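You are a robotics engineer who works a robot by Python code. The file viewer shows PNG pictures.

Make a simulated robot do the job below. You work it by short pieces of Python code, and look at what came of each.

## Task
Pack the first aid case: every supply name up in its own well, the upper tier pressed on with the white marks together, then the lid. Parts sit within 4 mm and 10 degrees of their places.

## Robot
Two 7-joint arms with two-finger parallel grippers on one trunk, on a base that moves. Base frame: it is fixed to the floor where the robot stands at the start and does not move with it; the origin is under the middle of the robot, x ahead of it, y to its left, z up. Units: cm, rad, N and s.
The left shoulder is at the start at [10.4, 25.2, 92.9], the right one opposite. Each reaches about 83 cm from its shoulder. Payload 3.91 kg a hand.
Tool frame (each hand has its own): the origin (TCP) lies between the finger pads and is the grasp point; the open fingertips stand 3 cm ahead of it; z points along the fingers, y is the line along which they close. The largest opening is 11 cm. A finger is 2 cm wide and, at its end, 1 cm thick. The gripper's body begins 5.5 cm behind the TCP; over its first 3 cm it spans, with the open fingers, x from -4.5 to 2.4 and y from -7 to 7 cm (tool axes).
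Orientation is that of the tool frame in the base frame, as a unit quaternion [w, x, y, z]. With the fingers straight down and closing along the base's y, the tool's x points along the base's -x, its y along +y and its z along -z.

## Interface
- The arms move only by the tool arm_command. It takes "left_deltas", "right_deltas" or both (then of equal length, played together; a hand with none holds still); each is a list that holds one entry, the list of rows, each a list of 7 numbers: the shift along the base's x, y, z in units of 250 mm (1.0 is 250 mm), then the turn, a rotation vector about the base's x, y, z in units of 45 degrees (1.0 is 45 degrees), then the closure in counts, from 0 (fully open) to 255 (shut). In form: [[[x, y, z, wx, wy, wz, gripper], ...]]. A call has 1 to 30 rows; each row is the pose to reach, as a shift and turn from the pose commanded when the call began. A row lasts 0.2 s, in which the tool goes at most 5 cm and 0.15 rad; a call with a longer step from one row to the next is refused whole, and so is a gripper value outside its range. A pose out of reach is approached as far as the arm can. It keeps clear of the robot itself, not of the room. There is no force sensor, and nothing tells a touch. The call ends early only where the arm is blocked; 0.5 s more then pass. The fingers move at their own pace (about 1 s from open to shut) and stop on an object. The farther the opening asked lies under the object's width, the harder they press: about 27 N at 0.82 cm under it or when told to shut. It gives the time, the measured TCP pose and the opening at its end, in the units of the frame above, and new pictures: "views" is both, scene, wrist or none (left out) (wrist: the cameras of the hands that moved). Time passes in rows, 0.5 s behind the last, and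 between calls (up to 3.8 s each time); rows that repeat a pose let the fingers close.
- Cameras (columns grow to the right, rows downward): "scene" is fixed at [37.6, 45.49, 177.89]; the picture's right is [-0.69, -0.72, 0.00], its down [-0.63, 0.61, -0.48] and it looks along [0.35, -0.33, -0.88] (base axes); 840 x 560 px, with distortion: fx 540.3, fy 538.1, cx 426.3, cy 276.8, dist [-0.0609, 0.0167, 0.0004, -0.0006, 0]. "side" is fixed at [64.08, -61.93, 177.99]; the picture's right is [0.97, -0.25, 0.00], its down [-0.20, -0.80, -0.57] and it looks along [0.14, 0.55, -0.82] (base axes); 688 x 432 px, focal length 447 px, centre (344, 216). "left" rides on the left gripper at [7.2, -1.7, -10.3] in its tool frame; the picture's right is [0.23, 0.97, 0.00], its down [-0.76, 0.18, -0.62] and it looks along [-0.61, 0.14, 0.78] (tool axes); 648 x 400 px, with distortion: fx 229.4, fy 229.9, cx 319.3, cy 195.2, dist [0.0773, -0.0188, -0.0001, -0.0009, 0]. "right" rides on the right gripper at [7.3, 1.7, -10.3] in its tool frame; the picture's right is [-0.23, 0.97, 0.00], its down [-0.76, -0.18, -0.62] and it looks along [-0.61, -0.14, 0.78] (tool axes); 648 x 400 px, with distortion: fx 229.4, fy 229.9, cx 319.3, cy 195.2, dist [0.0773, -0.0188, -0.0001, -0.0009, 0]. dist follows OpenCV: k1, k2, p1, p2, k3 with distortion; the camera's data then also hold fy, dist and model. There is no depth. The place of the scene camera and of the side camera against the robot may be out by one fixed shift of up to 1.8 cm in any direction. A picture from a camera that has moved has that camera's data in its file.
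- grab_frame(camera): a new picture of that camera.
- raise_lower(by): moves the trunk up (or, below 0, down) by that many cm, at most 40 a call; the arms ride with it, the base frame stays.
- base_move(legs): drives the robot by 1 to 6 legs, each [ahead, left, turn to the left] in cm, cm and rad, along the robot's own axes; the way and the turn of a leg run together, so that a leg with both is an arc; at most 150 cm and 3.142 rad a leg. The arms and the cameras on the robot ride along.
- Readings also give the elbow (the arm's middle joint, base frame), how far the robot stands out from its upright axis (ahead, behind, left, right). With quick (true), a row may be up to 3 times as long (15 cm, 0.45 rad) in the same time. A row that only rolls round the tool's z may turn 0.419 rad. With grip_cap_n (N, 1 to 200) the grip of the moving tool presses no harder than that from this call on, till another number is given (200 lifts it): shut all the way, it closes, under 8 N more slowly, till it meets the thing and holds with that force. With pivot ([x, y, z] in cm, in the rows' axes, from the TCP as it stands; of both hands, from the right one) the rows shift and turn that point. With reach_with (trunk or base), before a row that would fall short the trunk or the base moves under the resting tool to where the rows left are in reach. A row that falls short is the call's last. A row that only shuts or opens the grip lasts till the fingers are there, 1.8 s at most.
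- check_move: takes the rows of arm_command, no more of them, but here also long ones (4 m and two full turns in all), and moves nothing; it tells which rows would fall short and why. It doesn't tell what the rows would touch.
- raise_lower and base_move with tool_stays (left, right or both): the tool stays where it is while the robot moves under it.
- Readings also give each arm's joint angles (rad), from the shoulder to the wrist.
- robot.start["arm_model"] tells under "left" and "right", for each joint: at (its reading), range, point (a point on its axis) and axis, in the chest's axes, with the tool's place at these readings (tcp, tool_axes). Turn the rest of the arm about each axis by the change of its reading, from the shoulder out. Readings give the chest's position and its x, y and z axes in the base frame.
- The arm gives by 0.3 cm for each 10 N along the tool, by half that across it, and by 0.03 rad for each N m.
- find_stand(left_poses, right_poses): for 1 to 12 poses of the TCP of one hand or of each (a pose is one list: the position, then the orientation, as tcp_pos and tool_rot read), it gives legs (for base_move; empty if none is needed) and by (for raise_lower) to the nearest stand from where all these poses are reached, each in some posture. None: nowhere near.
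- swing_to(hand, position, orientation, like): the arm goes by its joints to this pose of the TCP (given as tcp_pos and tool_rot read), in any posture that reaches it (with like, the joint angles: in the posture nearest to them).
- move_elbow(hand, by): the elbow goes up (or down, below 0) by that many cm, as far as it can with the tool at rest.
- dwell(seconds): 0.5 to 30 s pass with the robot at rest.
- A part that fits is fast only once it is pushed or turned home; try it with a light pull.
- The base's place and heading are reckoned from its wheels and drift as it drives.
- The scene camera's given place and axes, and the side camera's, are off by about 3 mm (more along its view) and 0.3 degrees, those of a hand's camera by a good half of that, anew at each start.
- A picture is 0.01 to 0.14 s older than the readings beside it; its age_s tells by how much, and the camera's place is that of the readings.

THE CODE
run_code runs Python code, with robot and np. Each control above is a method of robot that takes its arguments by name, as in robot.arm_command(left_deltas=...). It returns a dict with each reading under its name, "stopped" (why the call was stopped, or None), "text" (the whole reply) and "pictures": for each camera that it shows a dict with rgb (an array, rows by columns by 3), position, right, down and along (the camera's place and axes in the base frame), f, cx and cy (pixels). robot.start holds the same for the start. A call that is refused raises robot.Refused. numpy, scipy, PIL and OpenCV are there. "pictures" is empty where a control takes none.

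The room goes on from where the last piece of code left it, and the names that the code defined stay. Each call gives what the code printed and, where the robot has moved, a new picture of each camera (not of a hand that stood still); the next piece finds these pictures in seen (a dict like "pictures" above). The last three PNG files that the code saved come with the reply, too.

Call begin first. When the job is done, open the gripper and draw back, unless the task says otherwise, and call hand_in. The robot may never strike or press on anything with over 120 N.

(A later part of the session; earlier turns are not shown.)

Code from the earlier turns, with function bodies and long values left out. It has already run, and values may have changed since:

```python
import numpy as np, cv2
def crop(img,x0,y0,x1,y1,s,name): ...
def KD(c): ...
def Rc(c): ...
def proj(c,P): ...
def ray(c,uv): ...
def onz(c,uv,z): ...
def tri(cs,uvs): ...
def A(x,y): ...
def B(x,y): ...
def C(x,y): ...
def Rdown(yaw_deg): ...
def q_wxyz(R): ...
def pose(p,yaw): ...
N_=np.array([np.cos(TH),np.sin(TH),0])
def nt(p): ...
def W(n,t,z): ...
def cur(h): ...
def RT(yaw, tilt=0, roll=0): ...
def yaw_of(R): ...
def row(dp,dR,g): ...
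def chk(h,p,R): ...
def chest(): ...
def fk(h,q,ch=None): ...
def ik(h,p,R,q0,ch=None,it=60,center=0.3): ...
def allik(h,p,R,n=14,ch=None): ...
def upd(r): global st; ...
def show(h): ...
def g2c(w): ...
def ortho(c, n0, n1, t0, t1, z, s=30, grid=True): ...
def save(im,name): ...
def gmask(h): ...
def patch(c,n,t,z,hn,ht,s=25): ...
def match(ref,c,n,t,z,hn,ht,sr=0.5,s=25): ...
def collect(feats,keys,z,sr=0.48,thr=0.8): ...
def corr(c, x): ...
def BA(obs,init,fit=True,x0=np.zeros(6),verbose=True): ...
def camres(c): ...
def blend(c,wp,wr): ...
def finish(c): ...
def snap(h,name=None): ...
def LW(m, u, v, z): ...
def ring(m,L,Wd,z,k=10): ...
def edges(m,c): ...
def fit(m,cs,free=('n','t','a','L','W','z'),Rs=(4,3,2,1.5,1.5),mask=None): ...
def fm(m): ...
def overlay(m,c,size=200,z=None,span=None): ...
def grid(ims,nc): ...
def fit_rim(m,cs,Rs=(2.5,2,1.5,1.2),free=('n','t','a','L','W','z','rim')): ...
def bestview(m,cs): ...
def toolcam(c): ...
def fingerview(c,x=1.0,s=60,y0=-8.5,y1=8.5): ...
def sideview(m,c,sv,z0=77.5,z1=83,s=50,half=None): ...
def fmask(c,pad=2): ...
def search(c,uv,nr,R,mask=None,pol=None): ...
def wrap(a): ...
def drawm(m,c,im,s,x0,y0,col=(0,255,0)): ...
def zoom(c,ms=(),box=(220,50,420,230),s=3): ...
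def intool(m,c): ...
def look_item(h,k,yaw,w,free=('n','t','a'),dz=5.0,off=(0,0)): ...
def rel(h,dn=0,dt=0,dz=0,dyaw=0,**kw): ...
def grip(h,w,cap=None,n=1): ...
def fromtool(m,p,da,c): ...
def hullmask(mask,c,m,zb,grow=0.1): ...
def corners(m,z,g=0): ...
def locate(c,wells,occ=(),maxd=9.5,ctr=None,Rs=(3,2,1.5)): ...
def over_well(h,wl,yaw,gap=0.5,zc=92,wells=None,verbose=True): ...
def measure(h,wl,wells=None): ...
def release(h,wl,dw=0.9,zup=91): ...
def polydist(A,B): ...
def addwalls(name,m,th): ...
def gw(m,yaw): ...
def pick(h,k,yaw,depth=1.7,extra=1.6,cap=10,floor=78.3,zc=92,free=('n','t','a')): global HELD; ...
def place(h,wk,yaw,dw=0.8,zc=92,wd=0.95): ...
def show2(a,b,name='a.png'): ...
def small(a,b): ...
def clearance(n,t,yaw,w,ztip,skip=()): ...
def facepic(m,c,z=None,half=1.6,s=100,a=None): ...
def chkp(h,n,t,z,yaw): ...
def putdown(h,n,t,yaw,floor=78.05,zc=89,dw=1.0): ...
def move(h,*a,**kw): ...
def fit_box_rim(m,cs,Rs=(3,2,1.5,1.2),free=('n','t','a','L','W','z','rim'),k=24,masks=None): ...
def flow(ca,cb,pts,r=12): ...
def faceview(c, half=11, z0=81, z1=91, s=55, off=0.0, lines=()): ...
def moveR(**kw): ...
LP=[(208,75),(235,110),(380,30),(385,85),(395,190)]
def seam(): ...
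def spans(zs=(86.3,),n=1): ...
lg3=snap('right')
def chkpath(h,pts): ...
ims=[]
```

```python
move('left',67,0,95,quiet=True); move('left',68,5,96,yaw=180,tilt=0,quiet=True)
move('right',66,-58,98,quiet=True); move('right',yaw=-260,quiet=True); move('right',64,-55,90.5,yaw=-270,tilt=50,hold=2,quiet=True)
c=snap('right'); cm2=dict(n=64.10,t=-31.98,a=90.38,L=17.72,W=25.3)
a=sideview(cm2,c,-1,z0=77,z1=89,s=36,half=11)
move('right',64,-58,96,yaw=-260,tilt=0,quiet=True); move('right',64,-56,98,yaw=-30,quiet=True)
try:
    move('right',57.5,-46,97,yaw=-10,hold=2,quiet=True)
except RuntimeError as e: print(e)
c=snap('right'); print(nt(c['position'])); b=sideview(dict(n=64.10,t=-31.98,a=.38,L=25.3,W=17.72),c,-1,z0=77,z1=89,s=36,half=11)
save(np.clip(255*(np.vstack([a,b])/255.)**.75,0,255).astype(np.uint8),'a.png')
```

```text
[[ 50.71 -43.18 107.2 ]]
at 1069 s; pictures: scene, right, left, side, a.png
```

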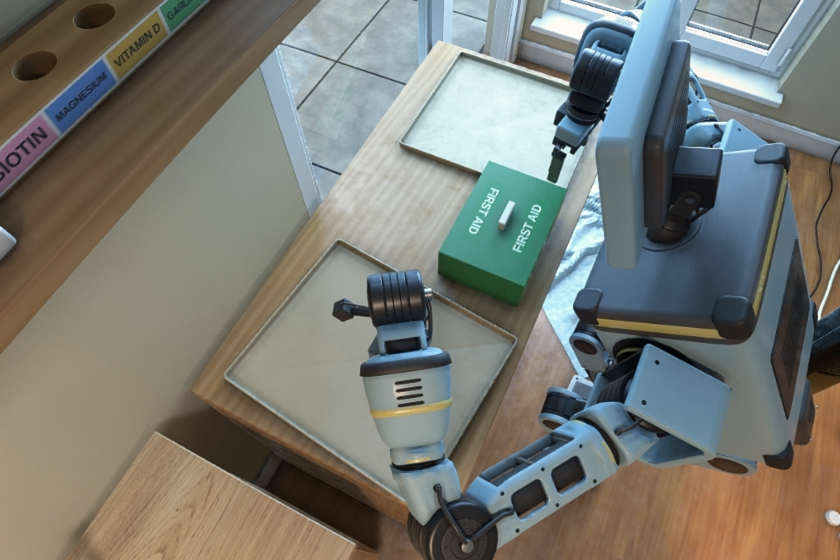

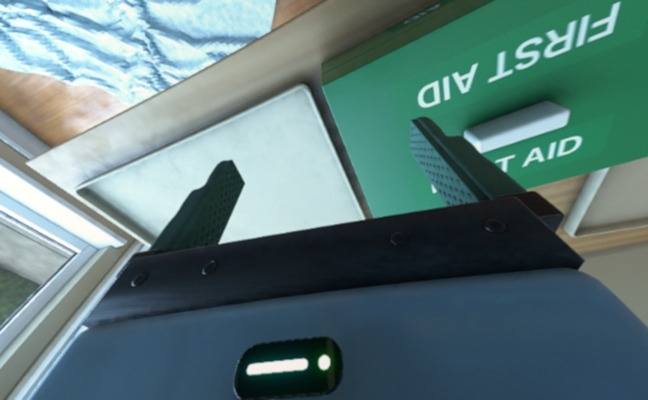

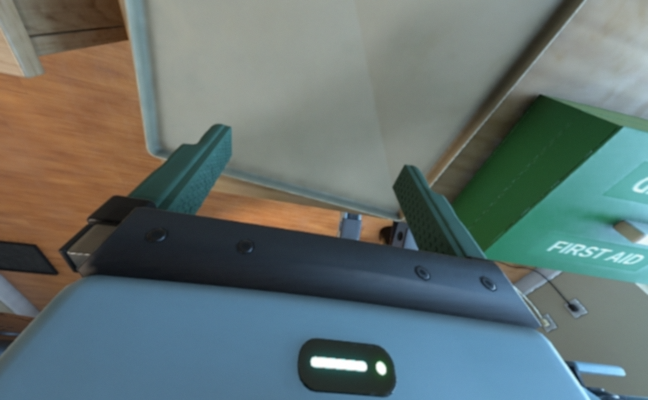

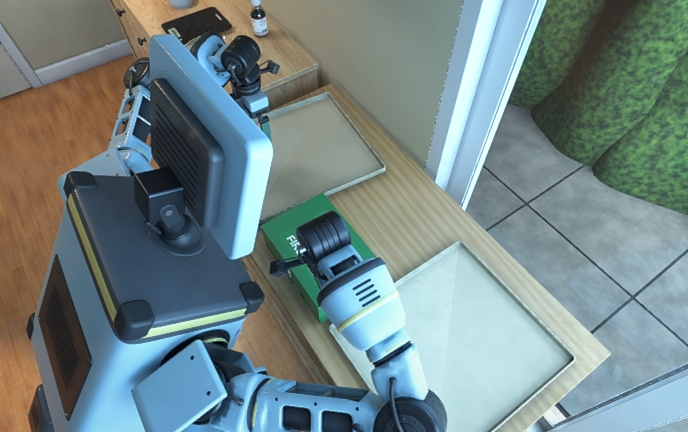

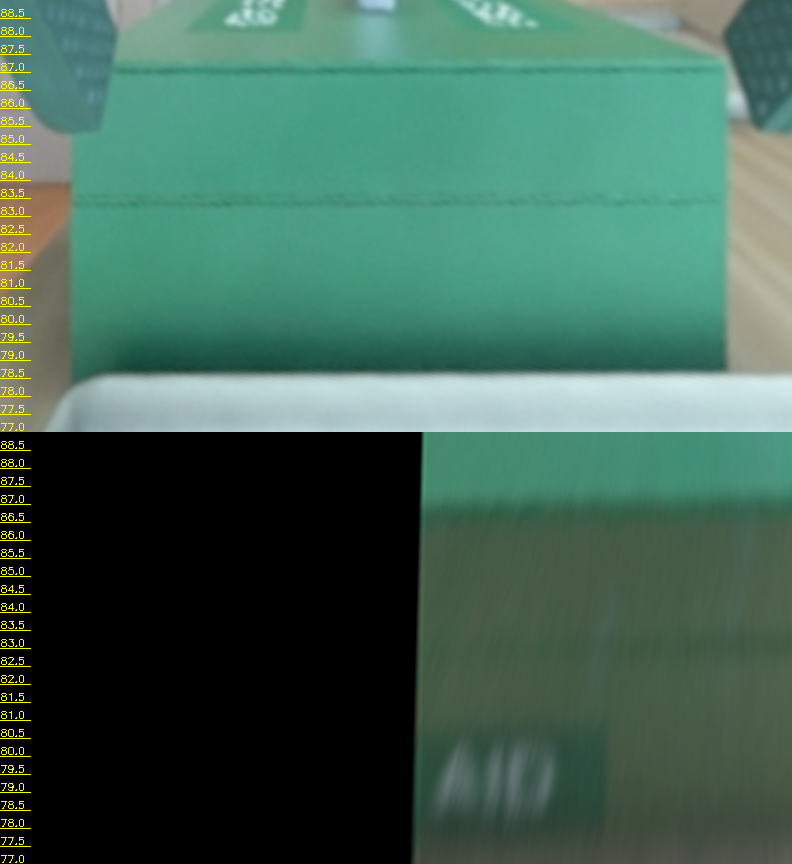

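```python
try:
    move('right',57.5,-42,97,yaw=20,hold=2,quiet=True)
except RuntimeError as e: print(e)
c=snap('right'); b=sideview(dict(n=64.10,t=-31.98,a=.38,L=25.3,W=17.72),c,-1,z0=77,z1=89,s=36,half=8)
move('right',70,-62,100,yaw=-40,quiet=True); upd(robot.dwell(seconds=2))
sd=robot.grab_frame(camera='side')['pictures']['side']['rgb']
s2=cv2.resize(sd[190:334,245:389],(432,432),interpolation=cv2.INTER_CUBIC)
save(np.hstack([np.clip(255*(b/255.)**.7,0,255).astype(np.uint8),s2]),'a.png'); show('left'); show('right')
```

```text
left ntz [68.03  5.05 96.05] yaw 179.75 zaxis [-0.15 -0.21] w 10.99 q [2.374, 1.086, -1.216, 1.96, -1.29, 1.993, 0.965]
right ntz [ 70.02 -62.02  99.96] yaw -39.98 zaxis [-0.26  0.01] w 10.98 q [2.595, 1.035, -1.422, 1.749, -1.271, 2.0, -1.667]
at 1076 s; pictures: scene, right, side, a.png
```

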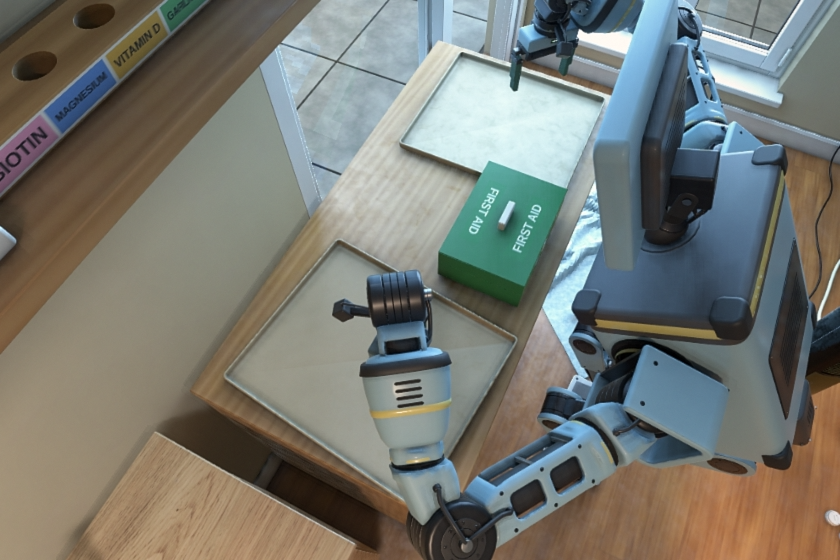

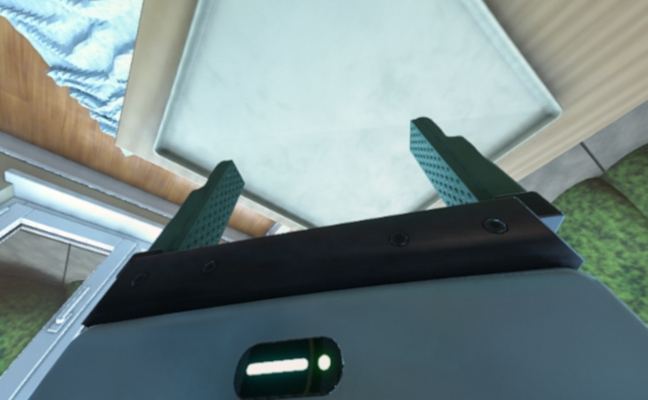

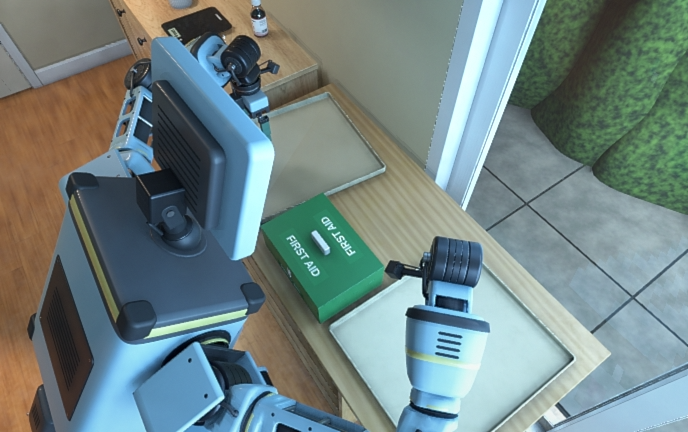

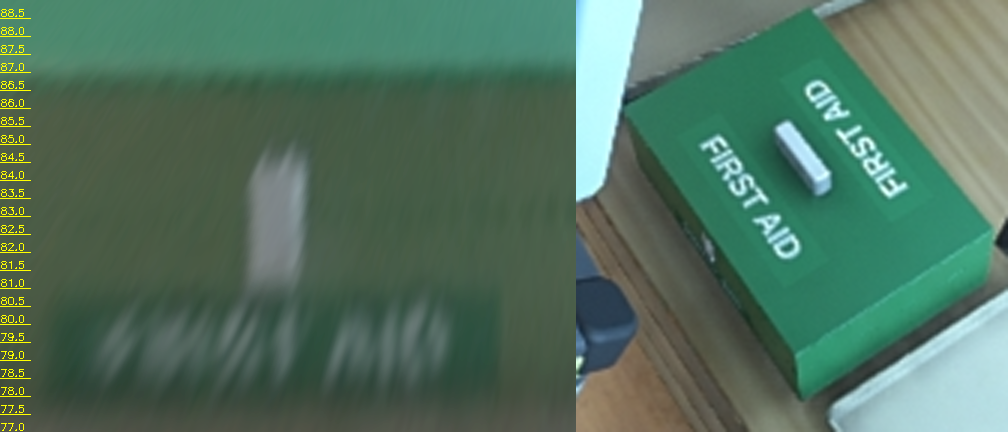

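Request:
hand_in()

```text
Handed in.
```

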